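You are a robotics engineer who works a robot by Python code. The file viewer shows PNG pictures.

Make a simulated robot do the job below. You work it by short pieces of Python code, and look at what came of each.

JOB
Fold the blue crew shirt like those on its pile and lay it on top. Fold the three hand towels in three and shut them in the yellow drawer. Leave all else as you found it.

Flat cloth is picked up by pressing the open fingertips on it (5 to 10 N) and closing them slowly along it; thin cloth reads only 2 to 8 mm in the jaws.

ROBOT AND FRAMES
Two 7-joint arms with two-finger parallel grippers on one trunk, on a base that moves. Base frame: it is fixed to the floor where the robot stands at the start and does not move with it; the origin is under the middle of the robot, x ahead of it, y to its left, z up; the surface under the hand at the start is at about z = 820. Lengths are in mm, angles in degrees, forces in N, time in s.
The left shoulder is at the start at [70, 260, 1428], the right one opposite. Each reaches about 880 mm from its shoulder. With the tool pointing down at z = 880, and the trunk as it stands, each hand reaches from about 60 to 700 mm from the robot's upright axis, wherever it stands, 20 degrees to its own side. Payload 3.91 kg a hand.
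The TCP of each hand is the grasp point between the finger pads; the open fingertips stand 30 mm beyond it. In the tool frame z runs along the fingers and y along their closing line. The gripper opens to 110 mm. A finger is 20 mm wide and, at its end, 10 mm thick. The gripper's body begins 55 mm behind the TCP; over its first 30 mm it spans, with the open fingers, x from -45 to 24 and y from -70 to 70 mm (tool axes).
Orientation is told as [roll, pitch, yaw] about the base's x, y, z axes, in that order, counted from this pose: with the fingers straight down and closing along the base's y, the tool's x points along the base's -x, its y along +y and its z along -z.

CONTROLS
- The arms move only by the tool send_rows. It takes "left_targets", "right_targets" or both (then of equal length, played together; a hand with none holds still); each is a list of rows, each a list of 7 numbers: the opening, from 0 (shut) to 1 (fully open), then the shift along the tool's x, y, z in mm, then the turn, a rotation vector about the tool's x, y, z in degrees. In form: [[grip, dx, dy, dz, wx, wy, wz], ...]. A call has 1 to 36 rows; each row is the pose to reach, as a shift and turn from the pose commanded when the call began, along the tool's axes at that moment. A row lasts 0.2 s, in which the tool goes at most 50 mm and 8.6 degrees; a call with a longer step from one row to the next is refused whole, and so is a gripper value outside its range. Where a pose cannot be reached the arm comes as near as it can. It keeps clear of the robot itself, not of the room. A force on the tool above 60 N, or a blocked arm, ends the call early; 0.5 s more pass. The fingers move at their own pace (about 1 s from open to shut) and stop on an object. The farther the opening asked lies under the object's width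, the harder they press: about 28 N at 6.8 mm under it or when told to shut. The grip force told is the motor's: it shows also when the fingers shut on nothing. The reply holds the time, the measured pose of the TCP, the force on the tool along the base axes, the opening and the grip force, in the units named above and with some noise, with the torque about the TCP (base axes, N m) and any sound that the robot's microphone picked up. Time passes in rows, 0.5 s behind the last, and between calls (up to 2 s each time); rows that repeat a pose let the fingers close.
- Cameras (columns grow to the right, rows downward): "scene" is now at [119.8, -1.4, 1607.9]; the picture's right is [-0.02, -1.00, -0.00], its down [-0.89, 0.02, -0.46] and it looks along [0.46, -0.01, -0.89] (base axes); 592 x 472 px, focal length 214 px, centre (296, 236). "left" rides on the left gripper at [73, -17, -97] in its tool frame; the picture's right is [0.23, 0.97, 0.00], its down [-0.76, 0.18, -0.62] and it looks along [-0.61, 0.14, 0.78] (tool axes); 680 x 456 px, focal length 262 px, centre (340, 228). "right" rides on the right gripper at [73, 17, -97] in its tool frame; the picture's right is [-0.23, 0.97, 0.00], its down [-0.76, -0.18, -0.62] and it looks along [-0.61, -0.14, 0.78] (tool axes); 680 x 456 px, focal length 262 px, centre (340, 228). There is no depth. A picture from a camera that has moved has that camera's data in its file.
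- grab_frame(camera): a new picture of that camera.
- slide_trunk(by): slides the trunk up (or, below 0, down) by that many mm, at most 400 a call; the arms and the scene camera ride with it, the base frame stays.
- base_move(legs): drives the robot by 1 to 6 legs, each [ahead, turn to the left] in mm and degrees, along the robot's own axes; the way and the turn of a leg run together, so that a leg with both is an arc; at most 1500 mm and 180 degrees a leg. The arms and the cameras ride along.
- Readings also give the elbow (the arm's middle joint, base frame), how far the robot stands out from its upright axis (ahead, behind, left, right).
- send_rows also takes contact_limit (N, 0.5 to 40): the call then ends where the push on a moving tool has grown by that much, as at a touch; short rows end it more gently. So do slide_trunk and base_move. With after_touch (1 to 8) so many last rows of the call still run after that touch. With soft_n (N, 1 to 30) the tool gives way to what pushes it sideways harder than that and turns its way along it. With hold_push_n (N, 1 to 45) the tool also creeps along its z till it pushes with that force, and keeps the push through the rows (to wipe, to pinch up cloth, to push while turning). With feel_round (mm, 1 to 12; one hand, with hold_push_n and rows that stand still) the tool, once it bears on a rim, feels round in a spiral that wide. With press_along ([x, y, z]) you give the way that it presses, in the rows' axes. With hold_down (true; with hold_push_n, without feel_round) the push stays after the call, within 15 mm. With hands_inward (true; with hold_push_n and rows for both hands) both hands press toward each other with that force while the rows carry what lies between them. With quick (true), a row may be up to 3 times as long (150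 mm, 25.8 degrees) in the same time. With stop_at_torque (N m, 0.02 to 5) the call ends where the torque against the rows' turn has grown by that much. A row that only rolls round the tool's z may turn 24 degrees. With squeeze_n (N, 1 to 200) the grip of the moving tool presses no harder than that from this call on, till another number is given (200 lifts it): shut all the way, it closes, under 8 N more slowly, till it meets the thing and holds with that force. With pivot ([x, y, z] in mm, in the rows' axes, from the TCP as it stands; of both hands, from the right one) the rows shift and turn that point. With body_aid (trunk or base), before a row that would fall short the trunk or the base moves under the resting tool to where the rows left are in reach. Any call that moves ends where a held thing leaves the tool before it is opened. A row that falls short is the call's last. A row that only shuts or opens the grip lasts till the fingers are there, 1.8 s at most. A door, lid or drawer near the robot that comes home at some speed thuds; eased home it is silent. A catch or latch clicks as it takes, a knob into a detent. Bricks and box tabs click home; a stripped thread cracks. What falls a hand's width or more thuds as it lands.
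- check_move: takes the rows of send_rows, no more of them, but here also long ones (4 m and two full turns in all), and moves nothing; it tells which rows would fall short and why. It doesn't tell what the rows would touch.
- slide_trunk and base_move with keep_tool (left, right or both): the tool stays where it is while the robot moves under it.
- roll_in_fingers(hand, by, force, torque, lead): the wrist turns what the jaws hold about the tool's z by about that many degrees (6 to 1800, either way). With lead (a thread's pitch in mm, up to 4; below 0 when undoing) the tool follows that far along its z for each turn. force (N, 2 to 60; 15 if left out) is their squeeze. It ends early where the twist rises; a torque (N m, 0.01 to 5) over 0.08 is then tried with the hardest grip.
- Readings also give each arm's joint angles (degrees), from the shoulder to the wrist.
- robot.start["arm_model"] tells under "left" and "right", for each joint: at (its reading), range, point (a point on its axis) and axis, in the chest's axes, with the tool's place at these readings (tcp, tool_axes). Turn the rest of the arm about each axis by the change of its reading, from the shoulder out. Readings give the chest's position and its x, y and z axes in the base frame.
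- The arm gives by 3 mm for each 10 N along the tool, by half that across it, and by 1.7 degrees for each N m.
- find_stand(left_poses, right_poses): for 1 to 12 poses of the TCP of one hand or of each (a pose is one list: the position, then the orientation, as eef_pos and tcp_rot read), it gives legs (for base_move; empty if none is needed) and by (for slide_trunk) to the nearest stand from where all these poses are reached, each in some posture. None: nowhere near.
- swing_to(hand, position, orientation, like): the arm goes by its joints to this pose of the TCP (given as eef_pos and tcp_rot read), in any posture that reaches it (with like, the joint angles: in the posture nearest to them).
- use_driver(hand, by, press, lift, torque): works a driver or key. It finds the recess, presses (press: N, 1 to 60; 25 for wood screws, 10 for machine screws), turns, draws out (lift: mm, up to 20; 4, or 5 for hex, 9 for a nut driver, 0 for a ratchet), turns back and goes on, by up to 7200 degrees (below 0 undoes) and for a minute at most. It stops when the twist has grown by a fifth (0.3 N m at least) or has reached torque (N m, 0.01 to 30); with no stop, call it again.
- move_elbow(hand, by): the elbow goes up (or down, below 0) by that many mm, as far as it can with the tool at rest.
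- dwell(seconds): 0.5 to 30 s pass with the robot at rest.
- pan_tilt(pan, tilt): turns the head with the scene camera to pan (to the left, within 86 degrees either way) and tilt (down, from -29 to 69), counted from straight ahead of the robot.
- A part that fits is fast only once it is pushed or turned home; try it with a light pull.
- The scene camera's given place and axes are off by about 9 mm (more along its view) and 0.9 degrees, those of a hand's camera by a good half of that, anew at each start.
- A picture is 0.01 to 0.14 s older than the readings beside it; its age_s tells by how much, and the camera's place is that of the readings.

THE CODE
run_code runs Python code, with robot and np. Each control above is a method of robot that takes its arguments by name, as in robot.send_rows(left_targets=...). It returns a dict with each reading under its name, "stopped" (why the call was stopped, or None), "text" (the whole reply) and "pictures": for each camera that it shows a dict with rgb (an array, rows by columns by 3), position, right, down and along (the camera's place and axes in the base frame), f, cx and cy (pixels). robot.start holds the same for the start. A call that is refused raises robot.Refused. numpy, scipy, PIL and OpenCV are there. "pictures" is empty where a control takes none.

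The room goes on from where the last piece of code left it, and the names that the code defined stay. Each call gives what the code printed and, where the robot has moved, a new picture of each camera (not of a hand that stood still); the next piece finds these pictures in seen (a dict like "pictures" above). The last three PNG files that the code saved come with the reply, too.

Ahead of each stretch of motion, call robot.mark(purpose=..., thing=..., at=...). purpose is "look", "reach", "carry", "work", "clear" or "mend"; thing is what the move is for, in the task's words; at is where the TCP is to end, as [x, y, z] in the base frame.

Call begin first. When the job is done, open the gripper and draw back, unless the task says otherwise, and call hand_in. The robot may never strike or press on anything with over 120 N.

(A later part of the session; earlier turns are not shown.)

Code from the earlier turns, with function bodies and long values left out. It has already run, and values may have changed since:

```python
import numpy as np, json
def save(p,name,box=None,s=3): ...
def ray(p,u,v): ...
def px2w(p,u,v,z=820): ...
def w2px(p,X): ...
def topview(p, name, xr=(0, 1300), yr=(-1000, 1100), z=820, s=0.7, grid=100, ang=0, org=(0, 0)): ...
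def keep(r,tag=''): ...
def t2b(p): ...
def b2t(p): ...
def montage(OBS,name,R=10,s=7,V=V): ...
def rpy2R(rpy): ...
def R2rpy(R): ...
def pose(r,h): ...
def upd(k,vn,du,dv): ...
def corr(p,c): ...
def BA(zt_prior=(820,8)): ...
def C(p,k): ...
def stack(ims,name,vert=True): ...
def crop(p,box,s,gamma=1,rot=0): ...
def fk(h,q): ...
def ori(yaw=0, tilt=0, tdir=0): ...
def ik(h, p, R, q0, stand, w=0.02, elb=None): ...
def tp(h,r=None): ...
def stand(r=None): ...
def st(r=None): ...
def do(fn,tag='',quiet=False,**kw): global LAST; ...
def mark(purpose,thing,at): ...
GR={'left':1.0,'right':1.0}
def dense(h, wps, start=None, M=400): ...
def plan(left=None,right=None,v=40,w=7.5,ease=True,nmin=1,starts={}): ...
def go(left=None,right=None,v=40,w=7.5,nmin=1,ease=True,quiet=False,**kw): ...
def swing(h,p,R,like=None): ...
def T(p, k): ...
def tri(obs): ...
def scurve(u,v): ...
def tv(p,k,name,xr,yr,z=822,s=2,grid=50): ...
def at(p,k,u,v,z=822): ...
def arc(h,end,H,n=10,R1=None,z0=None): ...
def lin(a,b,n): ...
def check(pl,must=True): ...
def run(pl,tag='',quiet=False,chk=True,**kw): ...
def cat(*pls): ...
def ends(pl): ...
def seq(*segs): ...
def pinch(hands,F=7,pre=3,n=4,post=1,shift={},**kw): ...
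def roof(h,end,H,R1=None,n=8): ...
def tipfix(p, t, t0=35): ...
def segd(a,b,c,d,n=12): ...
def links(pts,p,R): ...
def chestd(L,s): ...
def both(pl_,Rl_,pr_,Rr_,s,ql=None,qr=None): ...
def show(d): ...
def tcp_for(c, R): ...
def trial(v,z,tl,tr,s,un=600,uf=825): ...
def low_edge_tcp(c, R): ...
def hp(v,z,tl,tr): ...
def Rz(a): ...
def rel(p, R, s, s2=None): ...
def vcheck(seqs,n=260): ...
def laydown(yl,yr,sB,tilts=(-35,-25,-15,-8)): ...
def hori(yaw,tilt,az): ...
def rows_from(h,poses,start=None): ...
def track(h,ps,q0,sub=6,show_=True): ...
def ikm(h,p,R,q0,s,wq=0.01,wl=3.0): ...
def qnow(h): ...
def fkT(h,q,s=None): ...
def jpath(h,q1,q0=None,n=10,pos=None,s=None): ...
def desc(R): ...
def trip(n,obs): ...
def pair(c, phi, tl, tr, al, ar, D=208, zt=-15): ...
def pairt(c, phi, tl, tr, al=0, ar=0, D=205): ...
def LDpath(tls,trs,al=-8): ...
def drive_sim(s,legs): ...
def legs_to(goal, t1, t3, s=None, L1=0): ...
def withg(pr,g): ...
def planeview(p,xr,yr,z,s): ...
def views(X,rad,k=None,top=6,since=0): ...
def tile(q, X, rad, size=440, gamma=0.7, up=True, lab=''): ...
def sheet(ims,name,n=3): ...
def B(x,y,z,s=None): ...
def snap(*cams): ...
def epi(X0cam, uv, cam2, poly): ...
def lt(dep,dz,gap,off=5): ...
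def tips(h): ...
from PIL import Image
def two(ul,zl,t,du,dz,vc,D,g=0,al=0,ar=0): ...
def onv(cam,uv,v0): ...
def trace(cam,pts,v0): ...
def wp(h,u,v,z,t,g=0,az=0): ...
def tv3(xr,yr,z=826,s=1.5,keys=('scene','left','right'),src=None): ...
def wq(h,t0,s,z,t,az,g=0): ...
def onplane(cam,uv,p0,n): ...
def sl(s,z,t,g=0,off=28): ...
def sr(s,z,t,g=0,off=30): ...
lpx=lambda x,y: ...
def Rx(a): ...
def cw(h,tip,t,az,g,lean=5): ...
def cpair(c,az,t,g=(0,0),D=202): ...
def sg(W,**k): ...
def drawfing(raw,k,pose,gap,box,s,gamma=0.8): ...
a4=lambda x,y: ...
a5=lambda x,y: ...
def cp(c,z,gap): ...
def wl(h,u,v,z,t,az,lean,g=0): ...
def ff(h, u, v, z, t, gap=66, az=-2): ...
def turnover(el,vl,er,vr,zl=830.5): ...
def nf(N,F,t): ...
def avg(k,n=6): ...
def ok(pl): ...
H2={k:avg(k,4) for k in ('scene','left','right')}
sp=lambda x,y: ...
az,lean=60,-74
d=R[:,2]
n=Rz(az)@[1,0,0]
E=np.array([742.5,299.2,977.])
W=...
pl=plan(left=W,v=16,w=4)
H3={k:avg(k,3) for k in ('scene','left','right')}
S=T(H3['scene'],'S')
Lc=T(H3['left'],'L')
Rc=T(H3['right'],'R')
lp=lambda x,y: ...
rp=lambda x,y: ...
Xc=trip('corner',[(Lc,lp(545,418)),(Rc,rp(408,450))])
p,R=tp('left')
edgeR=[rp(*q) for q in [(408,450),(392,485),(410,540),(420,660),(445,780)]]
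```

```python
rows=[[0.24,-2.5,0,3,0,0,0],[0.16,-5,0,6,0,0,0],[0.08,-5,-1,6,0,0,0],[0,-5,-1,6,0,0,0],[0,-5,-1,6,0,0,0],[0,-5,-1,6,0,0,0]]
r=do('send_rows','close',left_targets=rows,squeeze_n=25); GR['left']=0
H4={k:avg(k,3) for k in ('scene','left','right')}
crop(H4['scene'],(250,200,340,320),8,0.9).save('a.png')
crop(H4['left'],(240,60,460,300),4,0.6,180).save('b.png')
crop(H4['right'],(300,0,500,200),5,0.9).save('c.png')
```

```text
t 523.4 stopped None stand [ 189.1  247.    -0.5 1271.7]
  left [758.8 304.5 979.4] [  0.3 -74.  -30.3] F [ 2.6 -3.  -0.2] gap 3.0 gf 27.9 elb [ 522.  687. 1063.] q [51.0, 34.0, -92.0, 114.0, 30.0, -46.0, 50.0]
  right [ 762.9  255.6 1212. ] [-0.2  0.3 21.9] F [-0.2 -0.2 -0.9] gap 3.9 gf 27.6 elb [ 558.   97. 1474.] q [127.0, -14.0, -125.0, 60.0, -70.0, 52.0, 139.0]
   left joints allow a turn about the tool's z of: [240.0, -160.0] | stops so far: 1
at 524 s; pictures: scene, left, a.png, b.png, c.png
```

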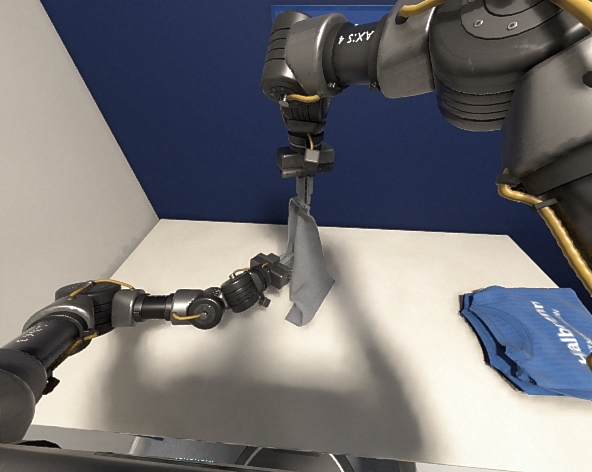

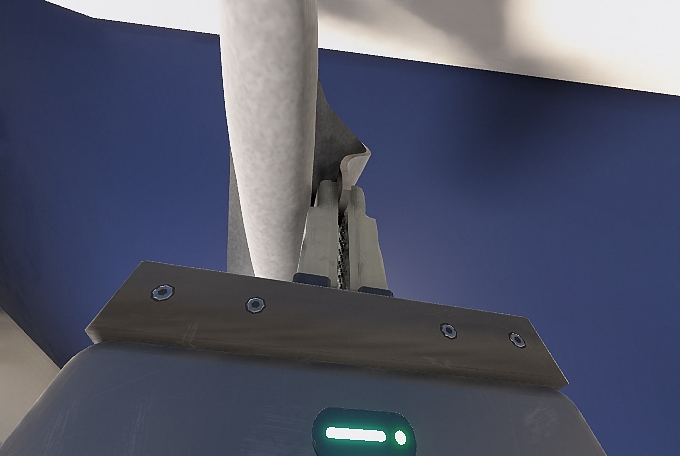

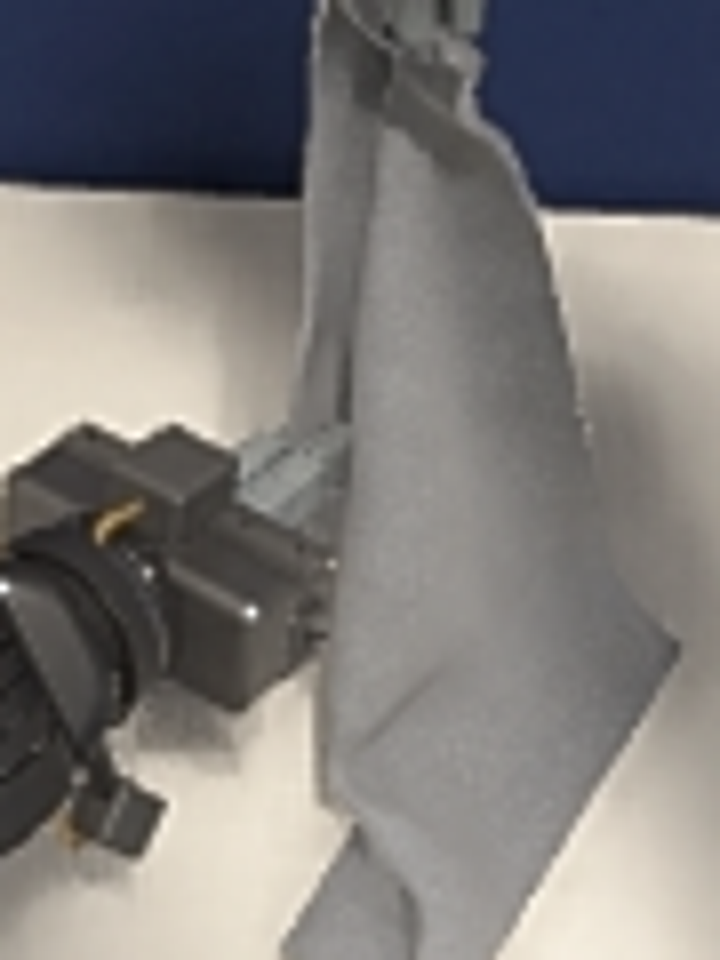

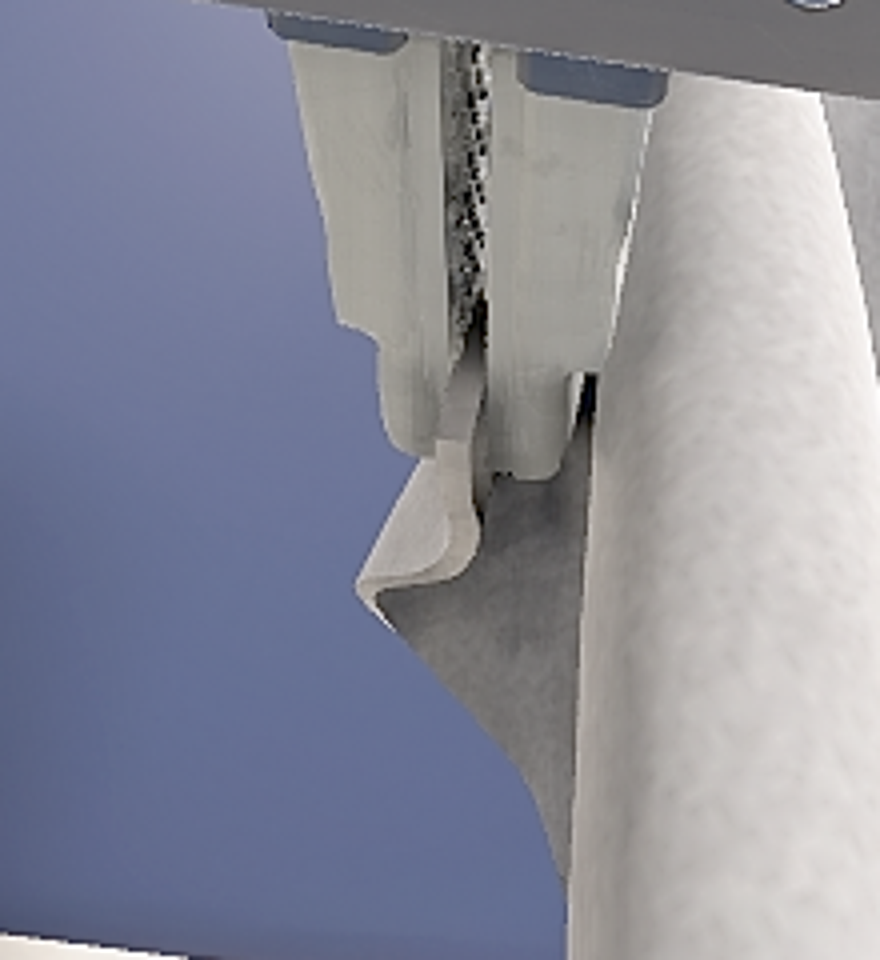

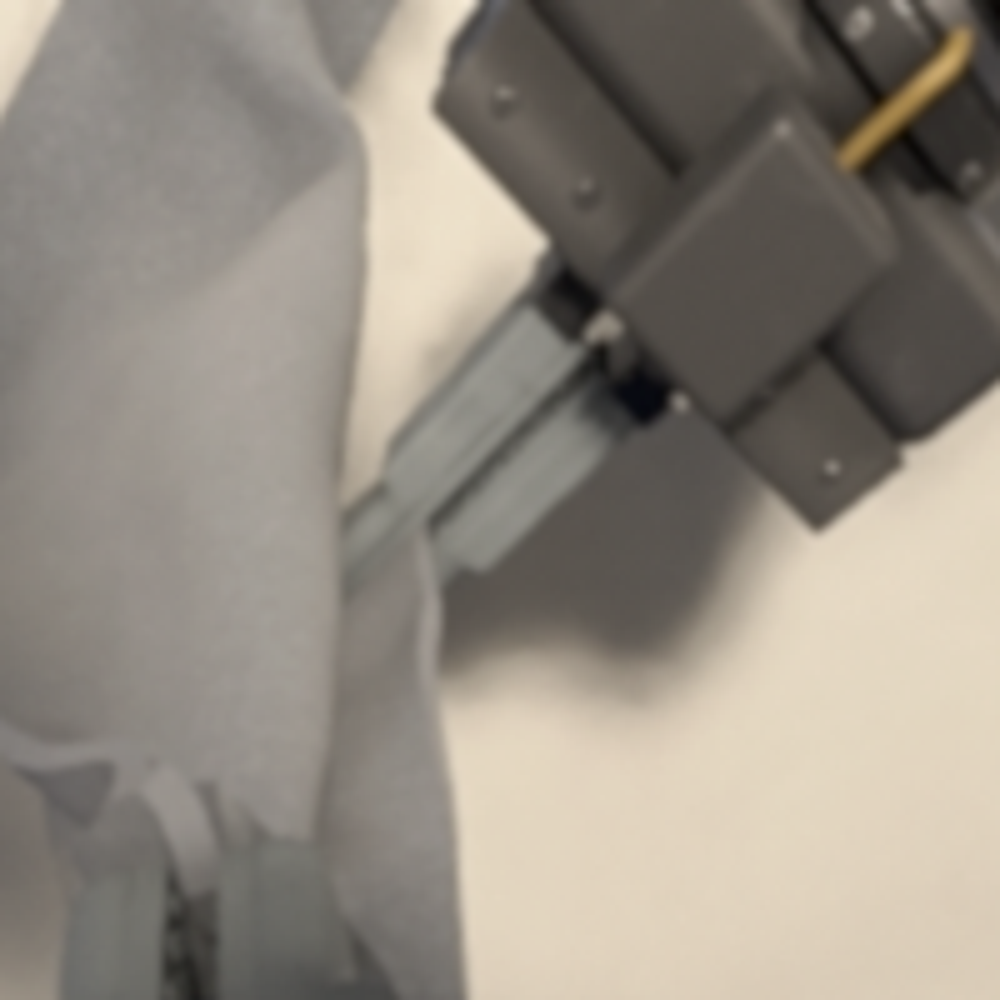

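```python
print(tips('left'),tips('right'))
W=[(wl('left',757,350,1030,0,42,-52),wl('right',745,215,1205,0,-48,0)),
   (wl('left',712,384,1150,-3,20,-22),wl('right',710,170,1230,-3,-25,0)),
   (wl('left',635,365,1268,-10,0,0),wl('right',635,131,1244,-10,0,0)),
   (wl('left',540,366,1272,-17,0,0),wl('right',540,129,1245,-17,0,0)),
   (wl('left',452,366,1266,-24,0,0),wl('right',452,128,1238,-24,0,0))]
pl=seq(*[sg([w],v=26,w=6.5,ease=False) for w in W[:-1]],sg([W[-1]],v=22,w=6.5))
dist=[np.linalg.norm((a[0]+30*a[1][:,2])-(b[0]+30*b[1][:,2])) for a,b in zip(pl['left'],pl['right'])]
print(np.round(dist)); print(ok(pl))
```

```text
[783.73882656 290.05261455 971.13099268] [ 762.82414739  255.44729552 1182.000594  ]
[212. 211. 212. 216. 221. 218. 216. 216. 218. 222. 228. 226. 225. 225. 227. 230. 235. 236. 237. 238. 239. 239. 239. 239. 239. 240. 240.]
(True, 'check n=27: every row is in reach\n')
at 524 s; pictures: scene
```

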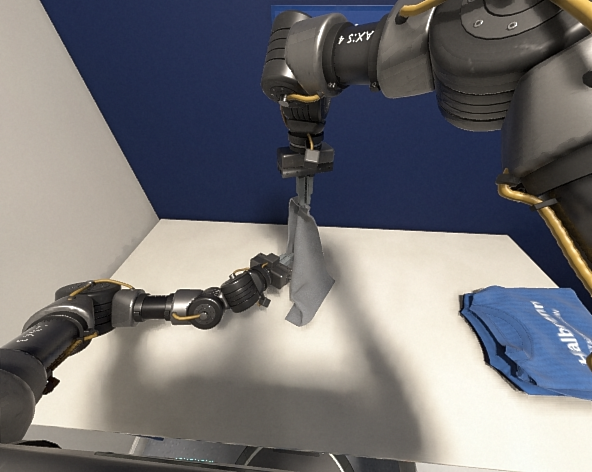

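```python
mark('carry','grey hand towel',W[-1][1][0])
r=run(pl,chk=False)
```

```text
t 529.6 stopped None stand [ 189.2  246.7   -0.5 1271.4]
  left [ 463.   366.5 1292.3] [-23.6   0.1 -90. ] F [-1.6 -0.1 -1.6] gap 2.9 gf 26.9 elb [ 499.  637. 1536.] q [138.0, 25.0, -93.0, 126.0, -58.0, 67.0, 122.0]
  right [ 463.5  128.  1264.7] [23.7 -0.2 89.8] F [-0.4  1.8 -0.1] gap 3.7 gf 28.3 elb [ 484. -137. 1549.] q [142.0, 23.0, -103.0, 129.0, -47.0, 63.0, 123.0]
   left joints allow a turn about the tool's z of: [290.0, -50.0] | right joints allow a turn about the tool's z of: [50.0, -290.0] | stops so far: 1
at 530 s; pictures: scene, right, left
```

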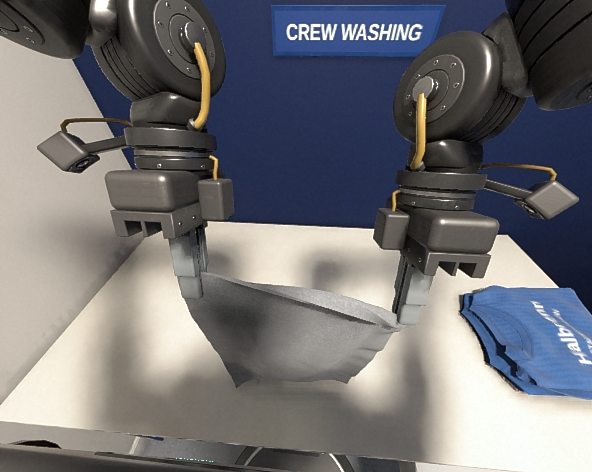

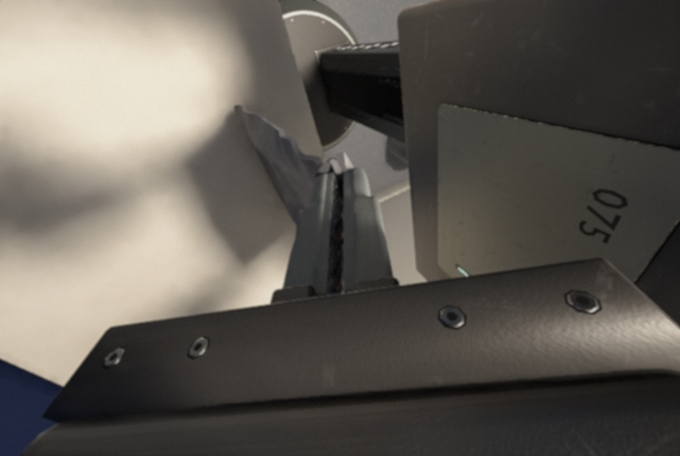

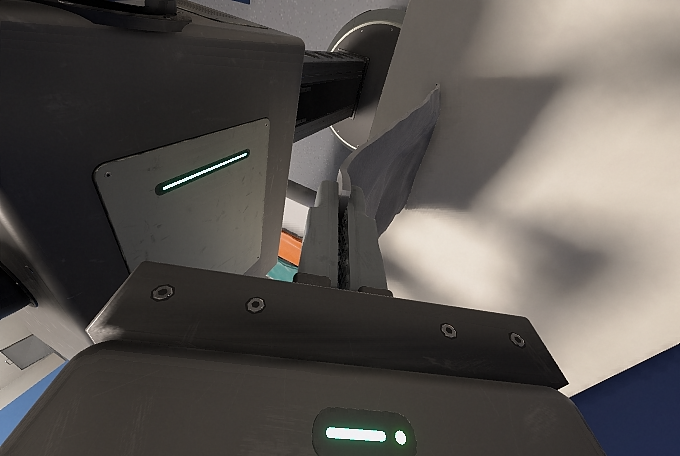

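```python
H5={k:avg(k,4) for k in ('scene','left','right')}
crop(H5['scene'],(160,240,440,410),5,0.9).save('a.png')
crop(H5['left'],(300,60,480,260),5,0.7).save('b.png')
crop(H5['right'],(200,80,400,260),5,0.7).save('c.png')
```

```text
at 536 s; pictures: a.png, b.png, c.png
```

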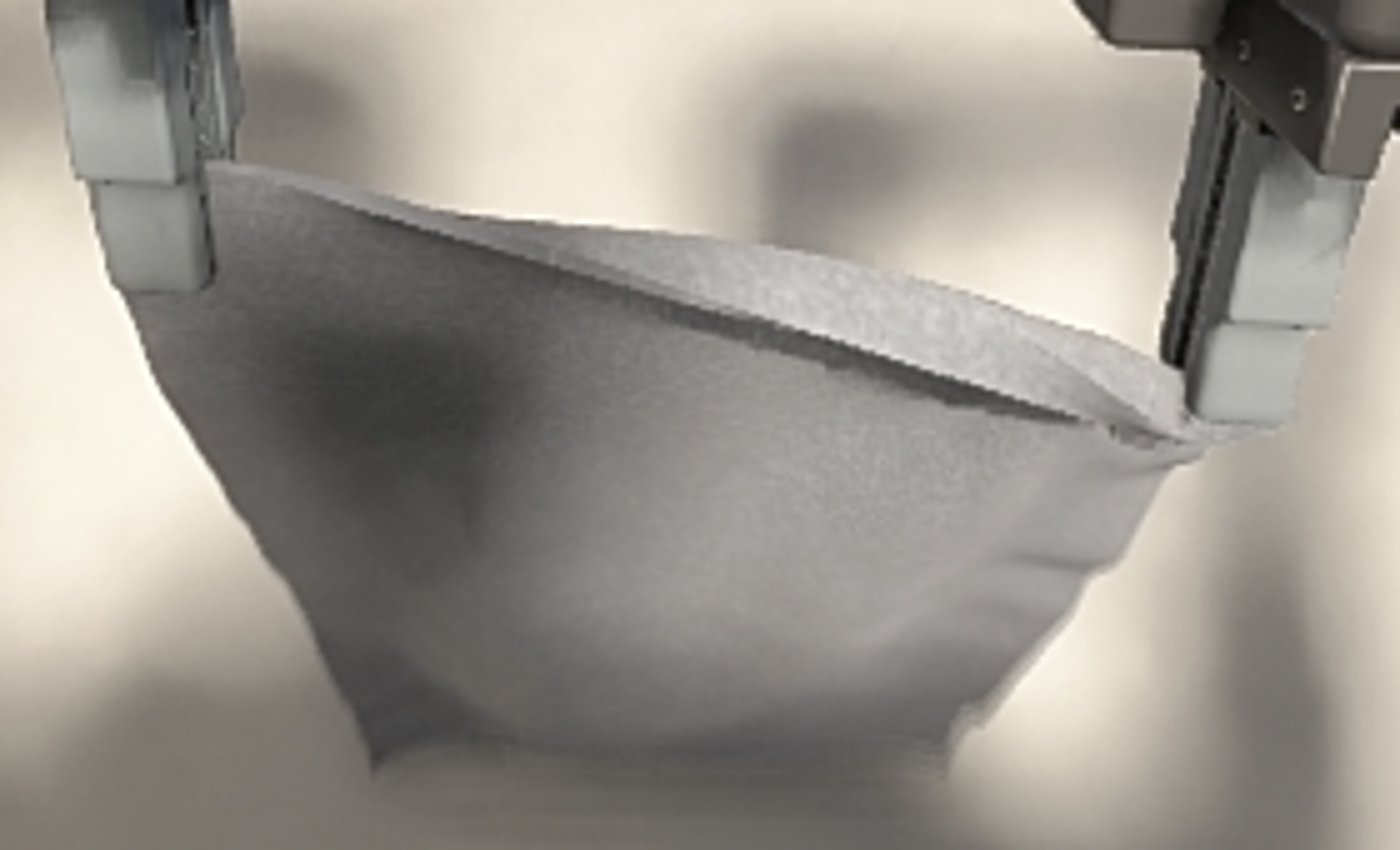

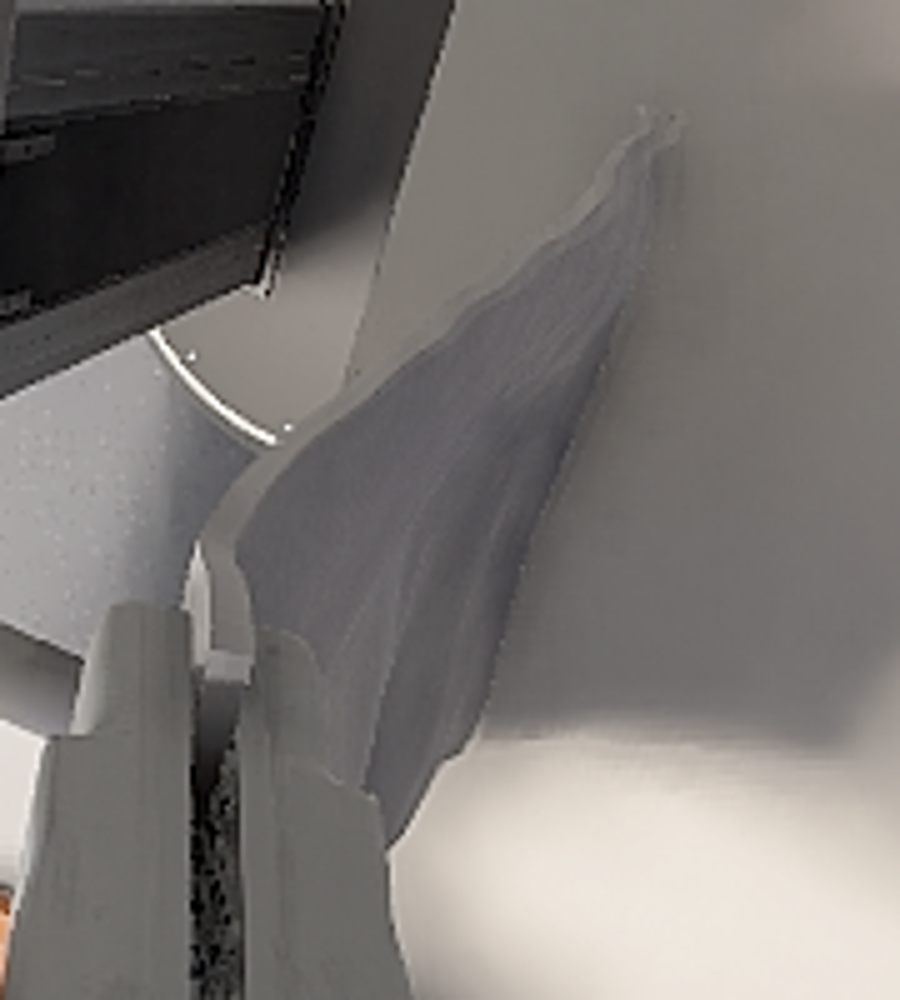

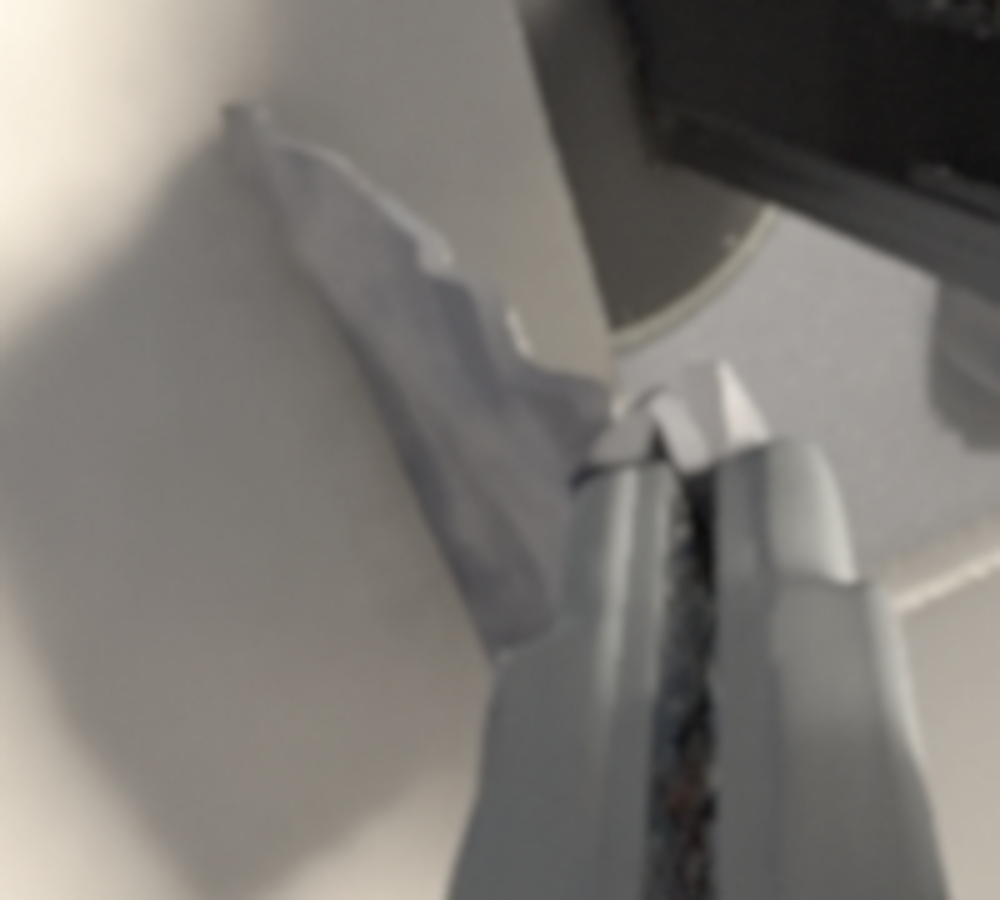

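```python
H5={k:robot.grab_frame(camera=k)['pictures'][k] for k in ('scene','left','right')}
def enh(p,box,s,lo=None,hi=None):
    a=p['rgb'][box[1]:box[3],box[0]:box[2]].astype(float)
    lo=np.percentile(a,1) if lo is None else lo; hi=np.percentile(a,90) if hi is None else hi
    im=Image.fromarray((np.clip((a-lo)/(hi-lo),0,1)*255).astype(np.uint8)); return im.resize((int(im.width*s),int(im.height*s)),Image.BICUBIC)
enh(H5['scene'],(210,350,380,410),8).save('a.png')
stack([enh(H5['left'],(400,60,470,130),10),enh(H5['right'],(220,80,290,150),10)],'b.png',False)
```

```text
at 536 s; pictures: a.png, b.png
```

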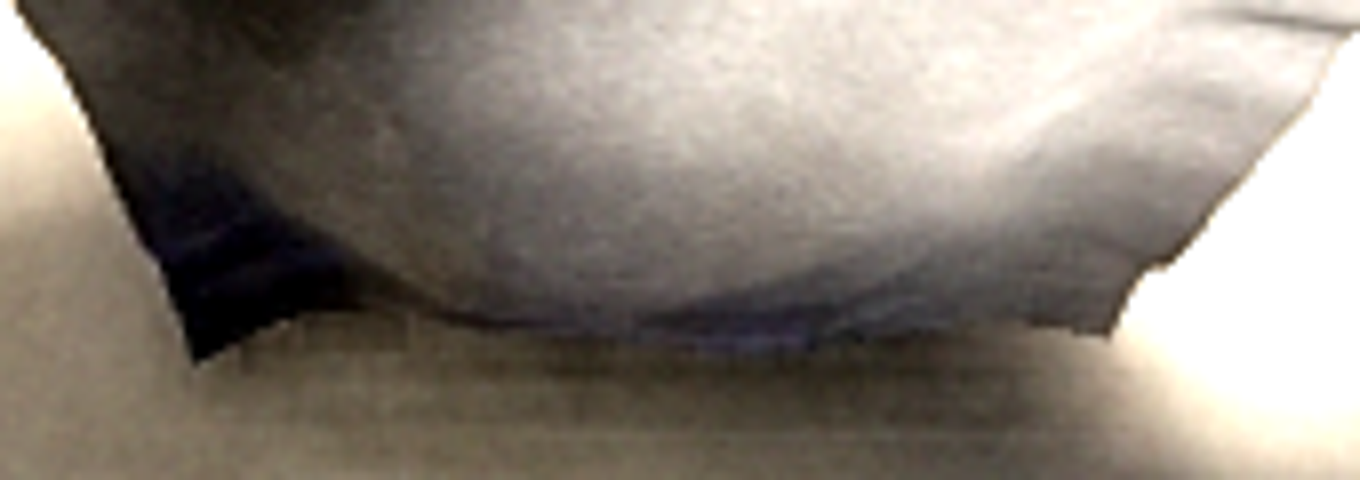

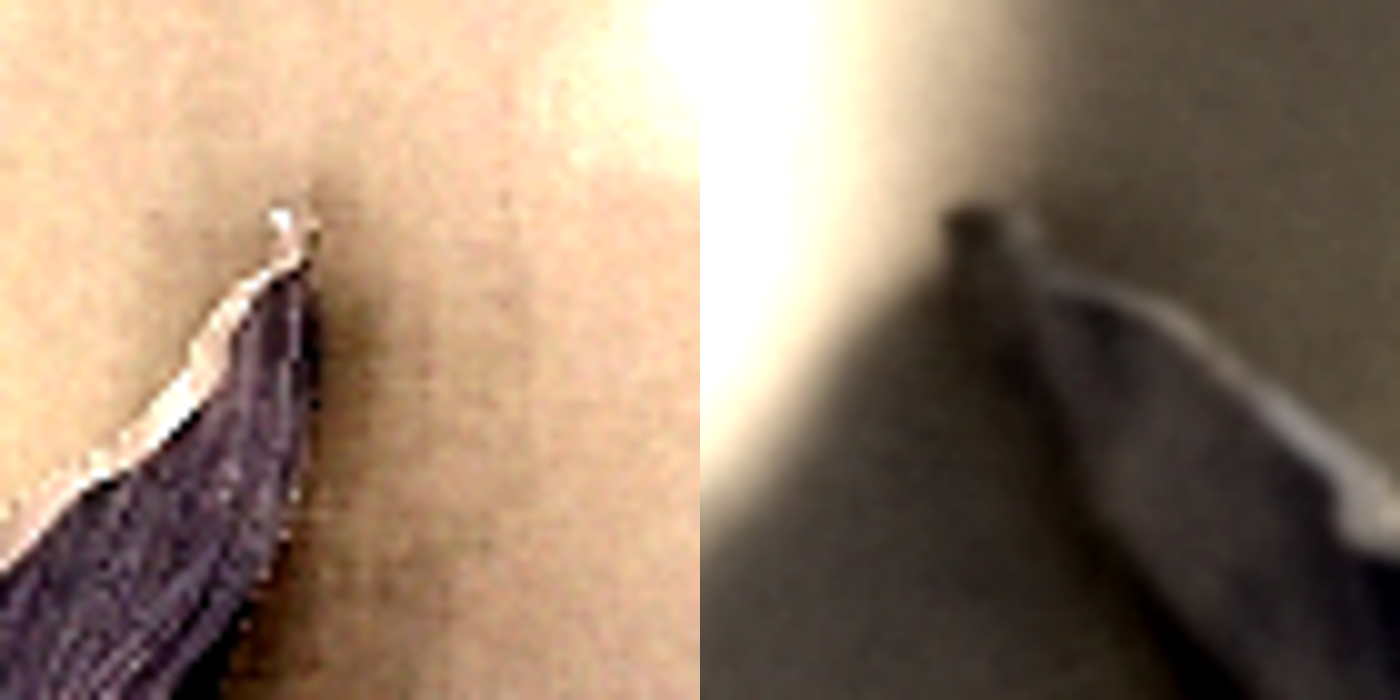

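```python
S=T(H5['scene'],'S'); Lc=T(H5['left'],'L'); Rc=T(H5['right'],'R')
a=trip('left',[(S,(210+197/8,350+363/8)),(Lc,(400+28.0,60+21.2))])
b=trip('right',[(S,(210+1108/8,350+337/8)),(Rc,(220+26,80+21))])
print(np.linalg.norm(a-b),tips('left'),tips('right'))
print(np.linalg.norm(a-tips('left')),np.linalg.norm(b-tips('right')))
```

```text
left [435.7 399.6 838.2] [[0.1, -0.1], [-0.1, -0.2]]
right [459.3 127.9 850.2] [[-0.4, -0.6], [0.4, -0.8]]
273.003534082776 [ 450.9932494   366.50917217 1264.80915998] [ 451.42151234  128.13000355 1237.23028956]
428.18562752873044 387.12964787252577
at 536 s; pictures: none, as the robot has not moved
```

```python
H6={k:avg(k,4) for k in ('scene','right')}
stack([crop(H6['scene'],(360,285,440,365),10,0.9),crop(H6['right'],(290,125,370,205),10,0.8)],'a.png',False)
S=T(H6['scene'],'S'); Rc=T(H6['right'],'R')
X=trip('corner',[(S,(418,325)),(Rc,(345,152.4))]); p,R=tp('right'); print(R.T@(X-p), R.round(2))
```

```text
corner [ 445.7  113.  1231.6] [[0.8, 0.7], [-1.1, 1.8]]
[15.21890945  2.96969097 37.41862714] [[-0.   -0.92 -0.4 ]
 [-1.    0.    0.  ]
 [-0.    0.4  -0.92]]
at 536 s; pictures: a.png
```

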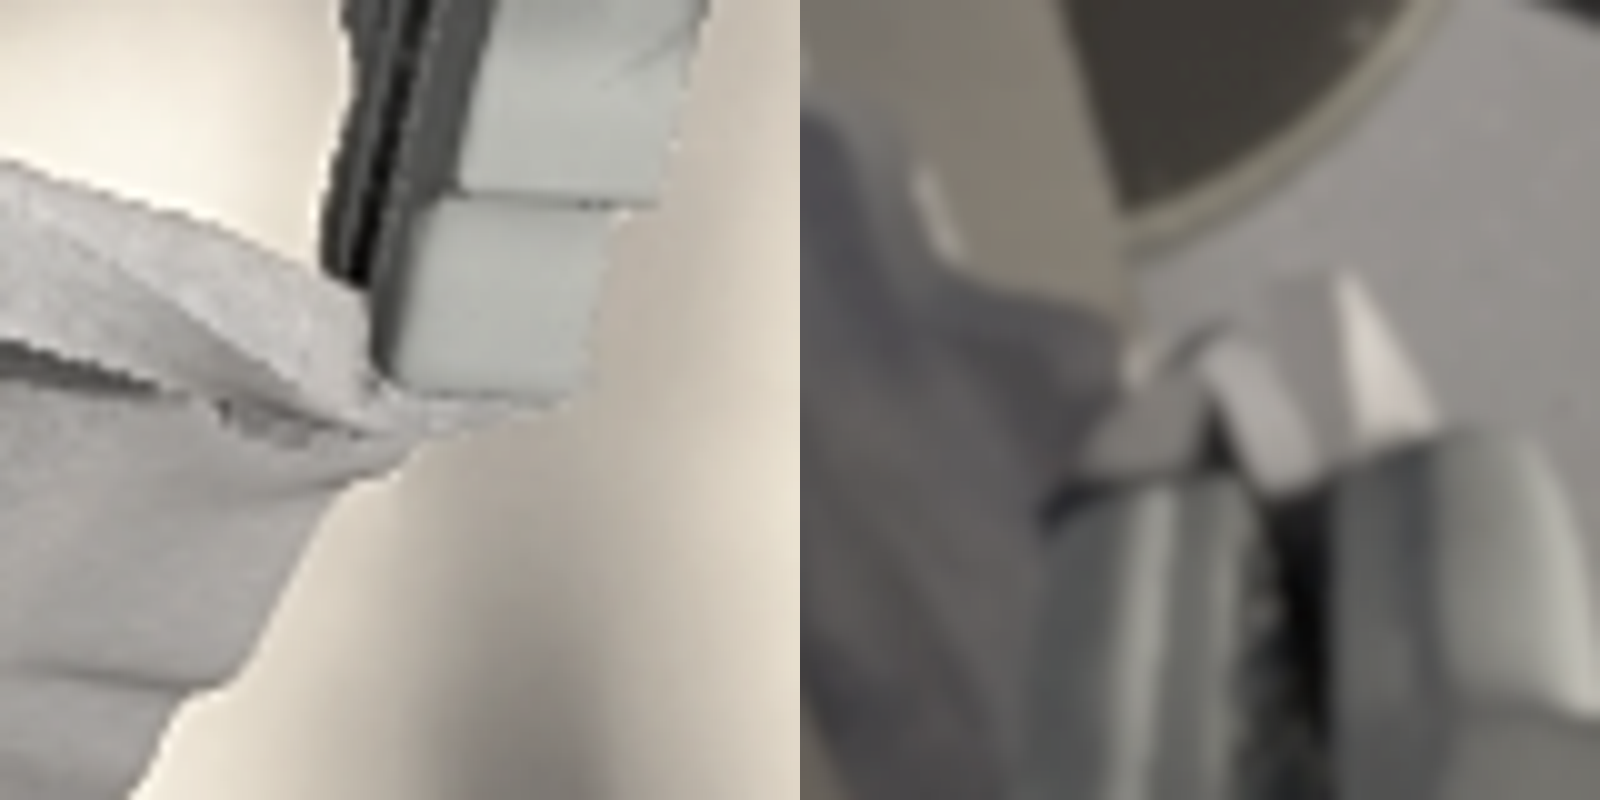

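```python
LP=[(478,1232,-22),(585,1160,-10),(700,1076,0),(800,998,10),(878,945,18)]
RP=[(476,1195,-22),(572,1125,-10),(678,1046,0),(772,973,10),(846,925,18)]
W=[(wp('left',a[0],363.5,a[1],a[2]),wp('right',b[0],131,b[1],b[2])) for a,b in zip(LP,RP)]
pl=seq(sg(W,v=32))
mark('work','grey hand towel',W[-1][1][0])
r=run(pl)
```

```text
check n=18: every row is in reach
t 540.4 stopped None stand [ 189.2  246.9   -0.5 1271.4]
  left [867.3 362.4 972.5] [ 17.7   0.1 -89.9] F [ 0.2 -1.2 -0.3] gap 2.9 gf 28.0 elb [ 636.  514. 1328.] q [101.0, 5.0, -128.0, 71.0, -52.0, 6.0, 70.0]
  right [835.8 130.7 952.2] [-17.7   0.3  90.1] F [ 0.   0.2 -0.5] gap 3.5 gf 27.7 elb [ 632.  -35. 1317.] q [100.0, 6.0, -126.0, 78.0, -53.0, -0.0, 73.0]
   left joints allow a turn about the tool's z of: [250.0, -130.0] | right joints allow a turn about the tool's z of: [120.0, -250.0] | stops so far: 1
at 541 s; pictures: scene, right, left
```

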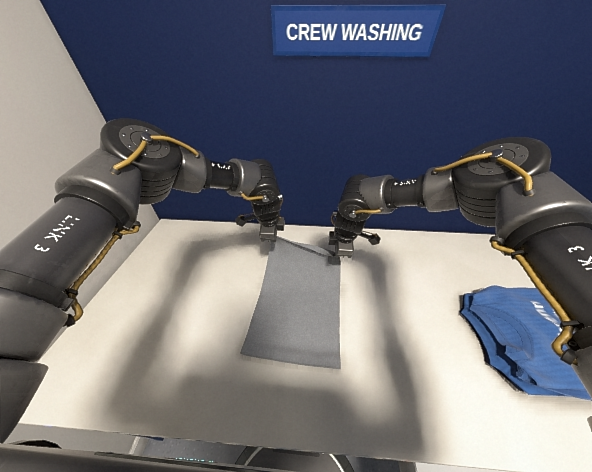

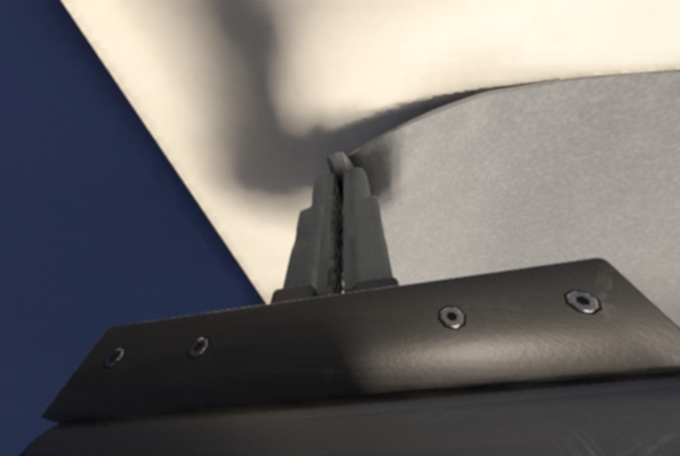

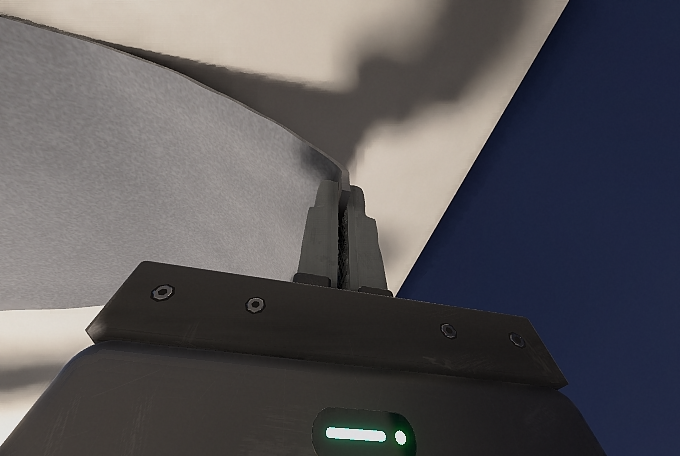

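```python
H7={k:avg(k,3) for k in ('scene','left','right')}
tv3((440,920),(60,440),z=824,s=1.5,src=H7)
```

```text
at 541 s; pictures: t.png
```

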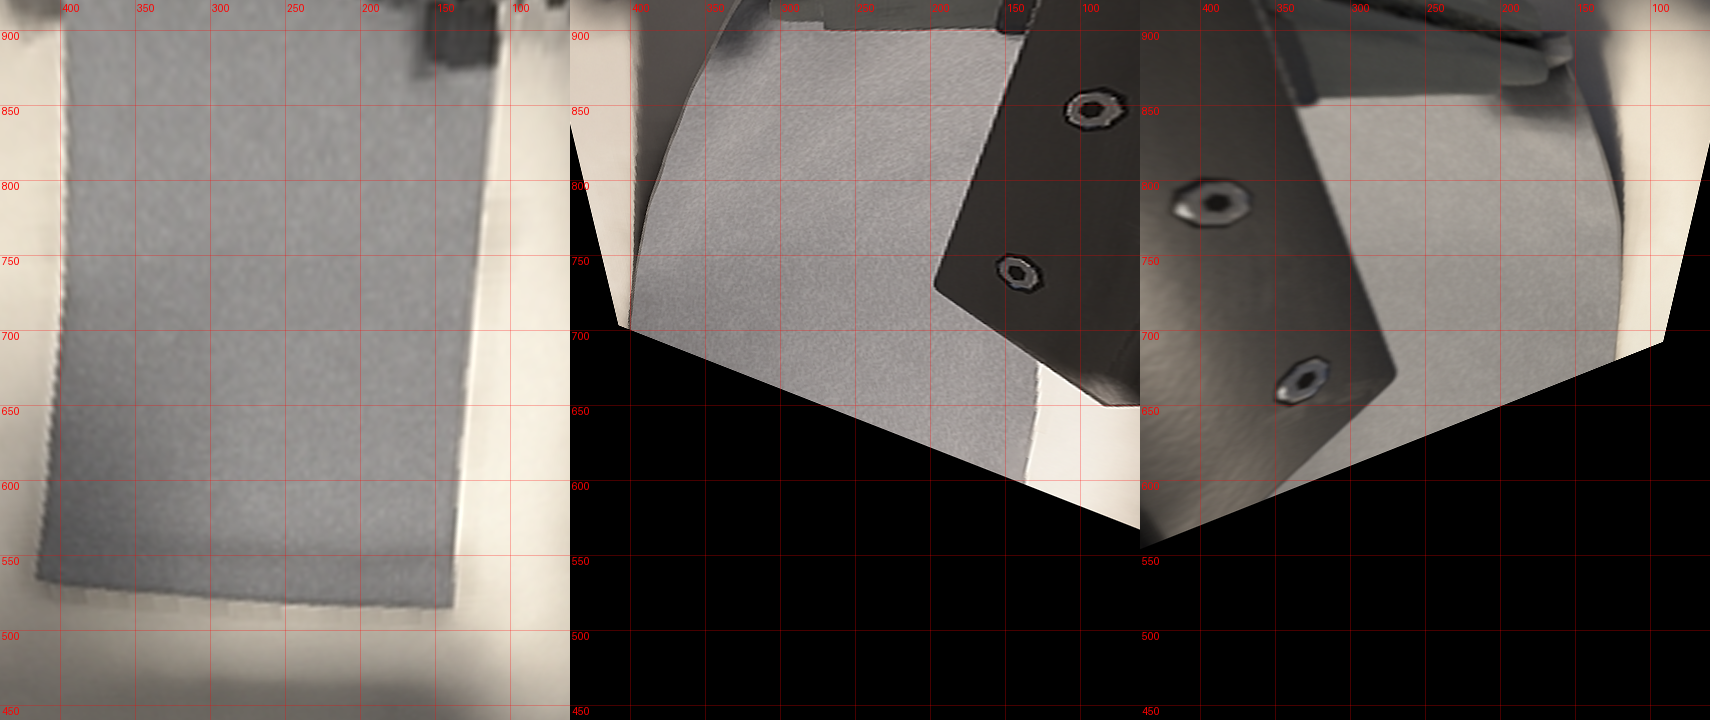

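```python
H7['scene']=avg('scene',8)
crop(H7['scene'],(230,320,350,385),12,1.0).save('a.png')
tv(H7['scene'],'S','b.png',(320,620),(60,480),z=820,s=3,grid=50)
S=T(H7['scene'],'S'); Lc=T(H7['left'],'L'); Rc=T(H7['right'],'R')
crop(H7['left'],(0,0,400,240),3.5,0.9).save('c.png')
print(Lc['position'],Rc['position'])
```

```text
[ 819.07408487  441.84641144 1061.35309529] [ 795.01516638   62.79060168 1033.34223412]
at 541 s; pictures: a.png, b.png, c.png
```

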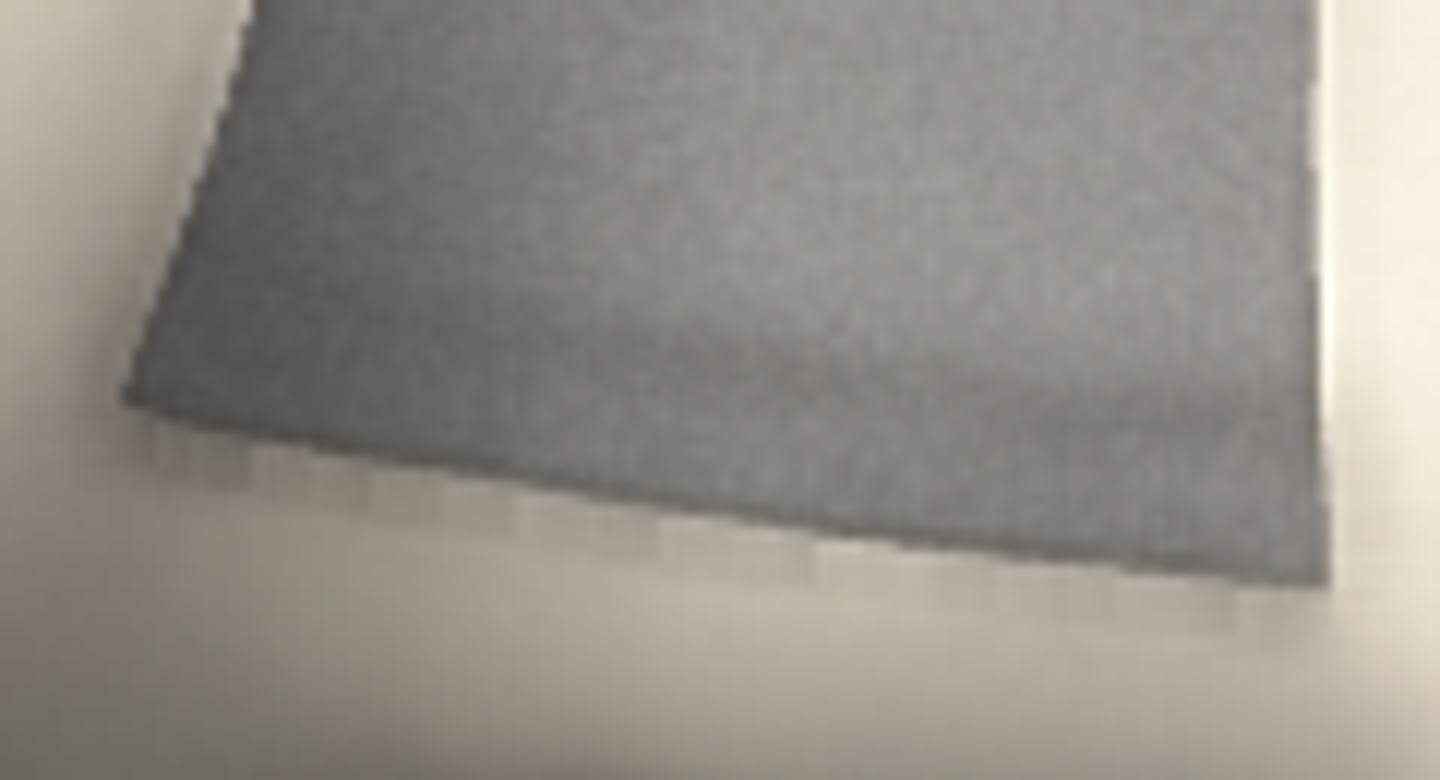

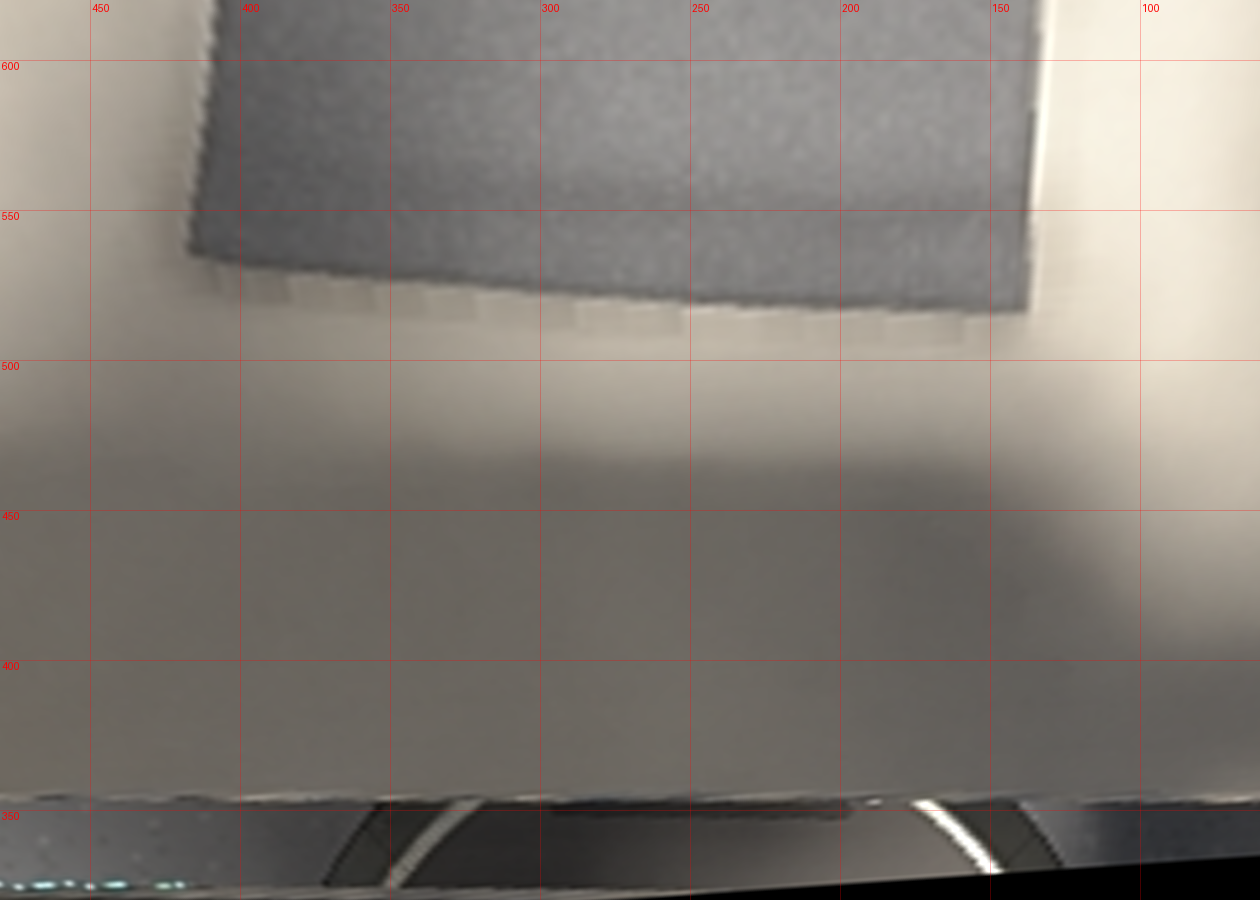

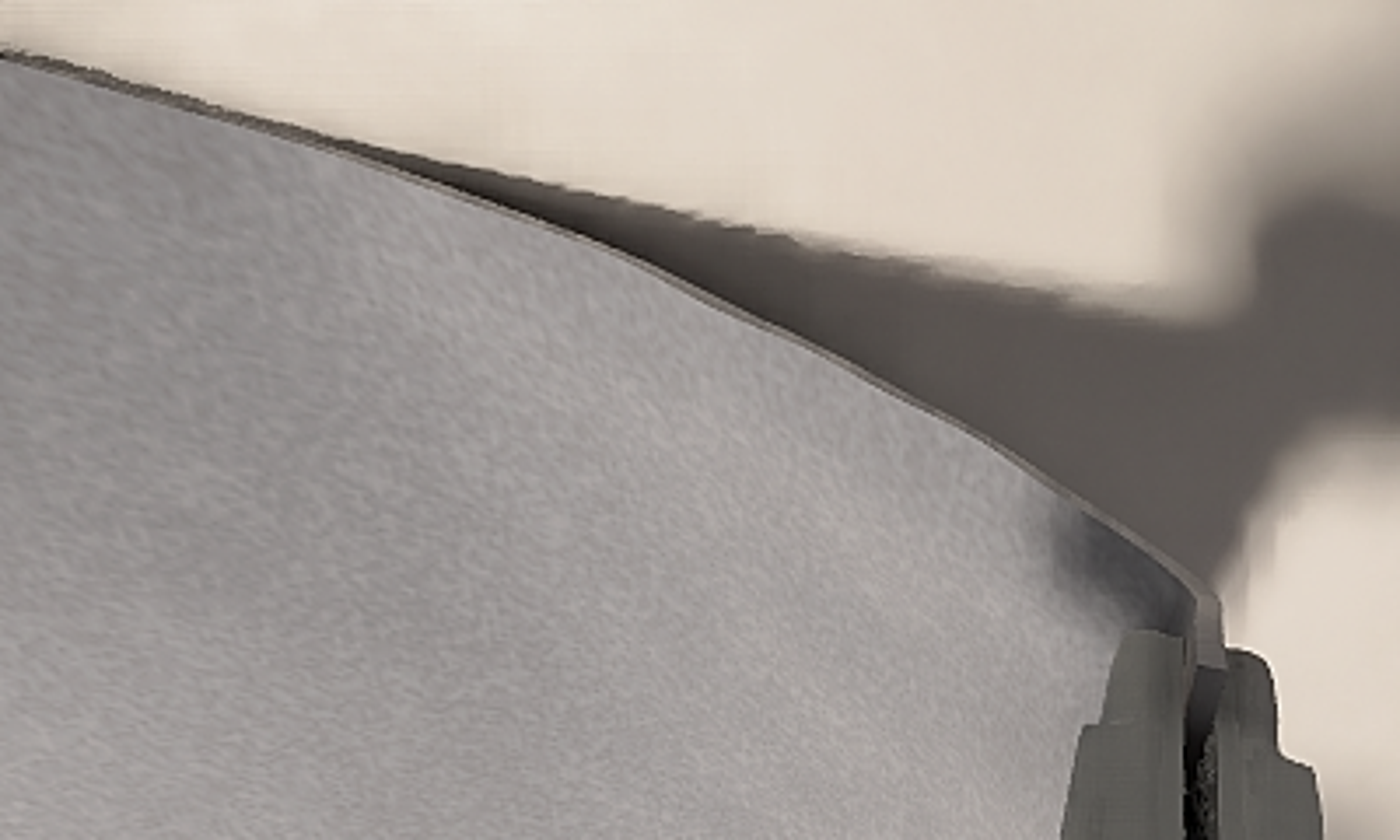

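```python
pl_,Rl=tp('left')
cl=onplane(Lc,(1212/3.5,667/3.5),pl_,Rl[:,1]); print('corner in left',cl.round(1),(Rl.T@(cl-pl_)).round(1))
A=np.array([534,415,823.]); dd=cl-A; nn=np.cross([dd[0],dd[1],0],[0,0,1])
P=[A]+[onplane(Lc,(x/3.5,y/3.5),A,nn) for x,y in [(0,57),(200,113),(400,173),(600,245),(780,330),(950,418),(1080,503),(1205,597)]]+[cl]
P=np.array(P); print(P.round(0)); print('len',np.linalg.norm(np.diff(P,axis=0),axis=1).cumsum().round())
crop(H7['right'],(300,40,680,240),3.5,0.9).save('c.png')
```

```text
corner in left [871.4 378.5 959.4] [16.  -0.  13.8]
[[534. 415. 823.]
 [694. 398. 811.]
 [718. 395. 810.]
 [747. 392. 812.]
 [781. 388. 824.]
 [815. 385. 851.]
 [844. 381. 879.]
 [864. 379. 908.]
 [878. 378. 937.]
 [871. 378. 959.]]
len [161. 186. 215. 251. 294. 335. 370. 403. 426.]
at 541 s; pictures: c.png
```

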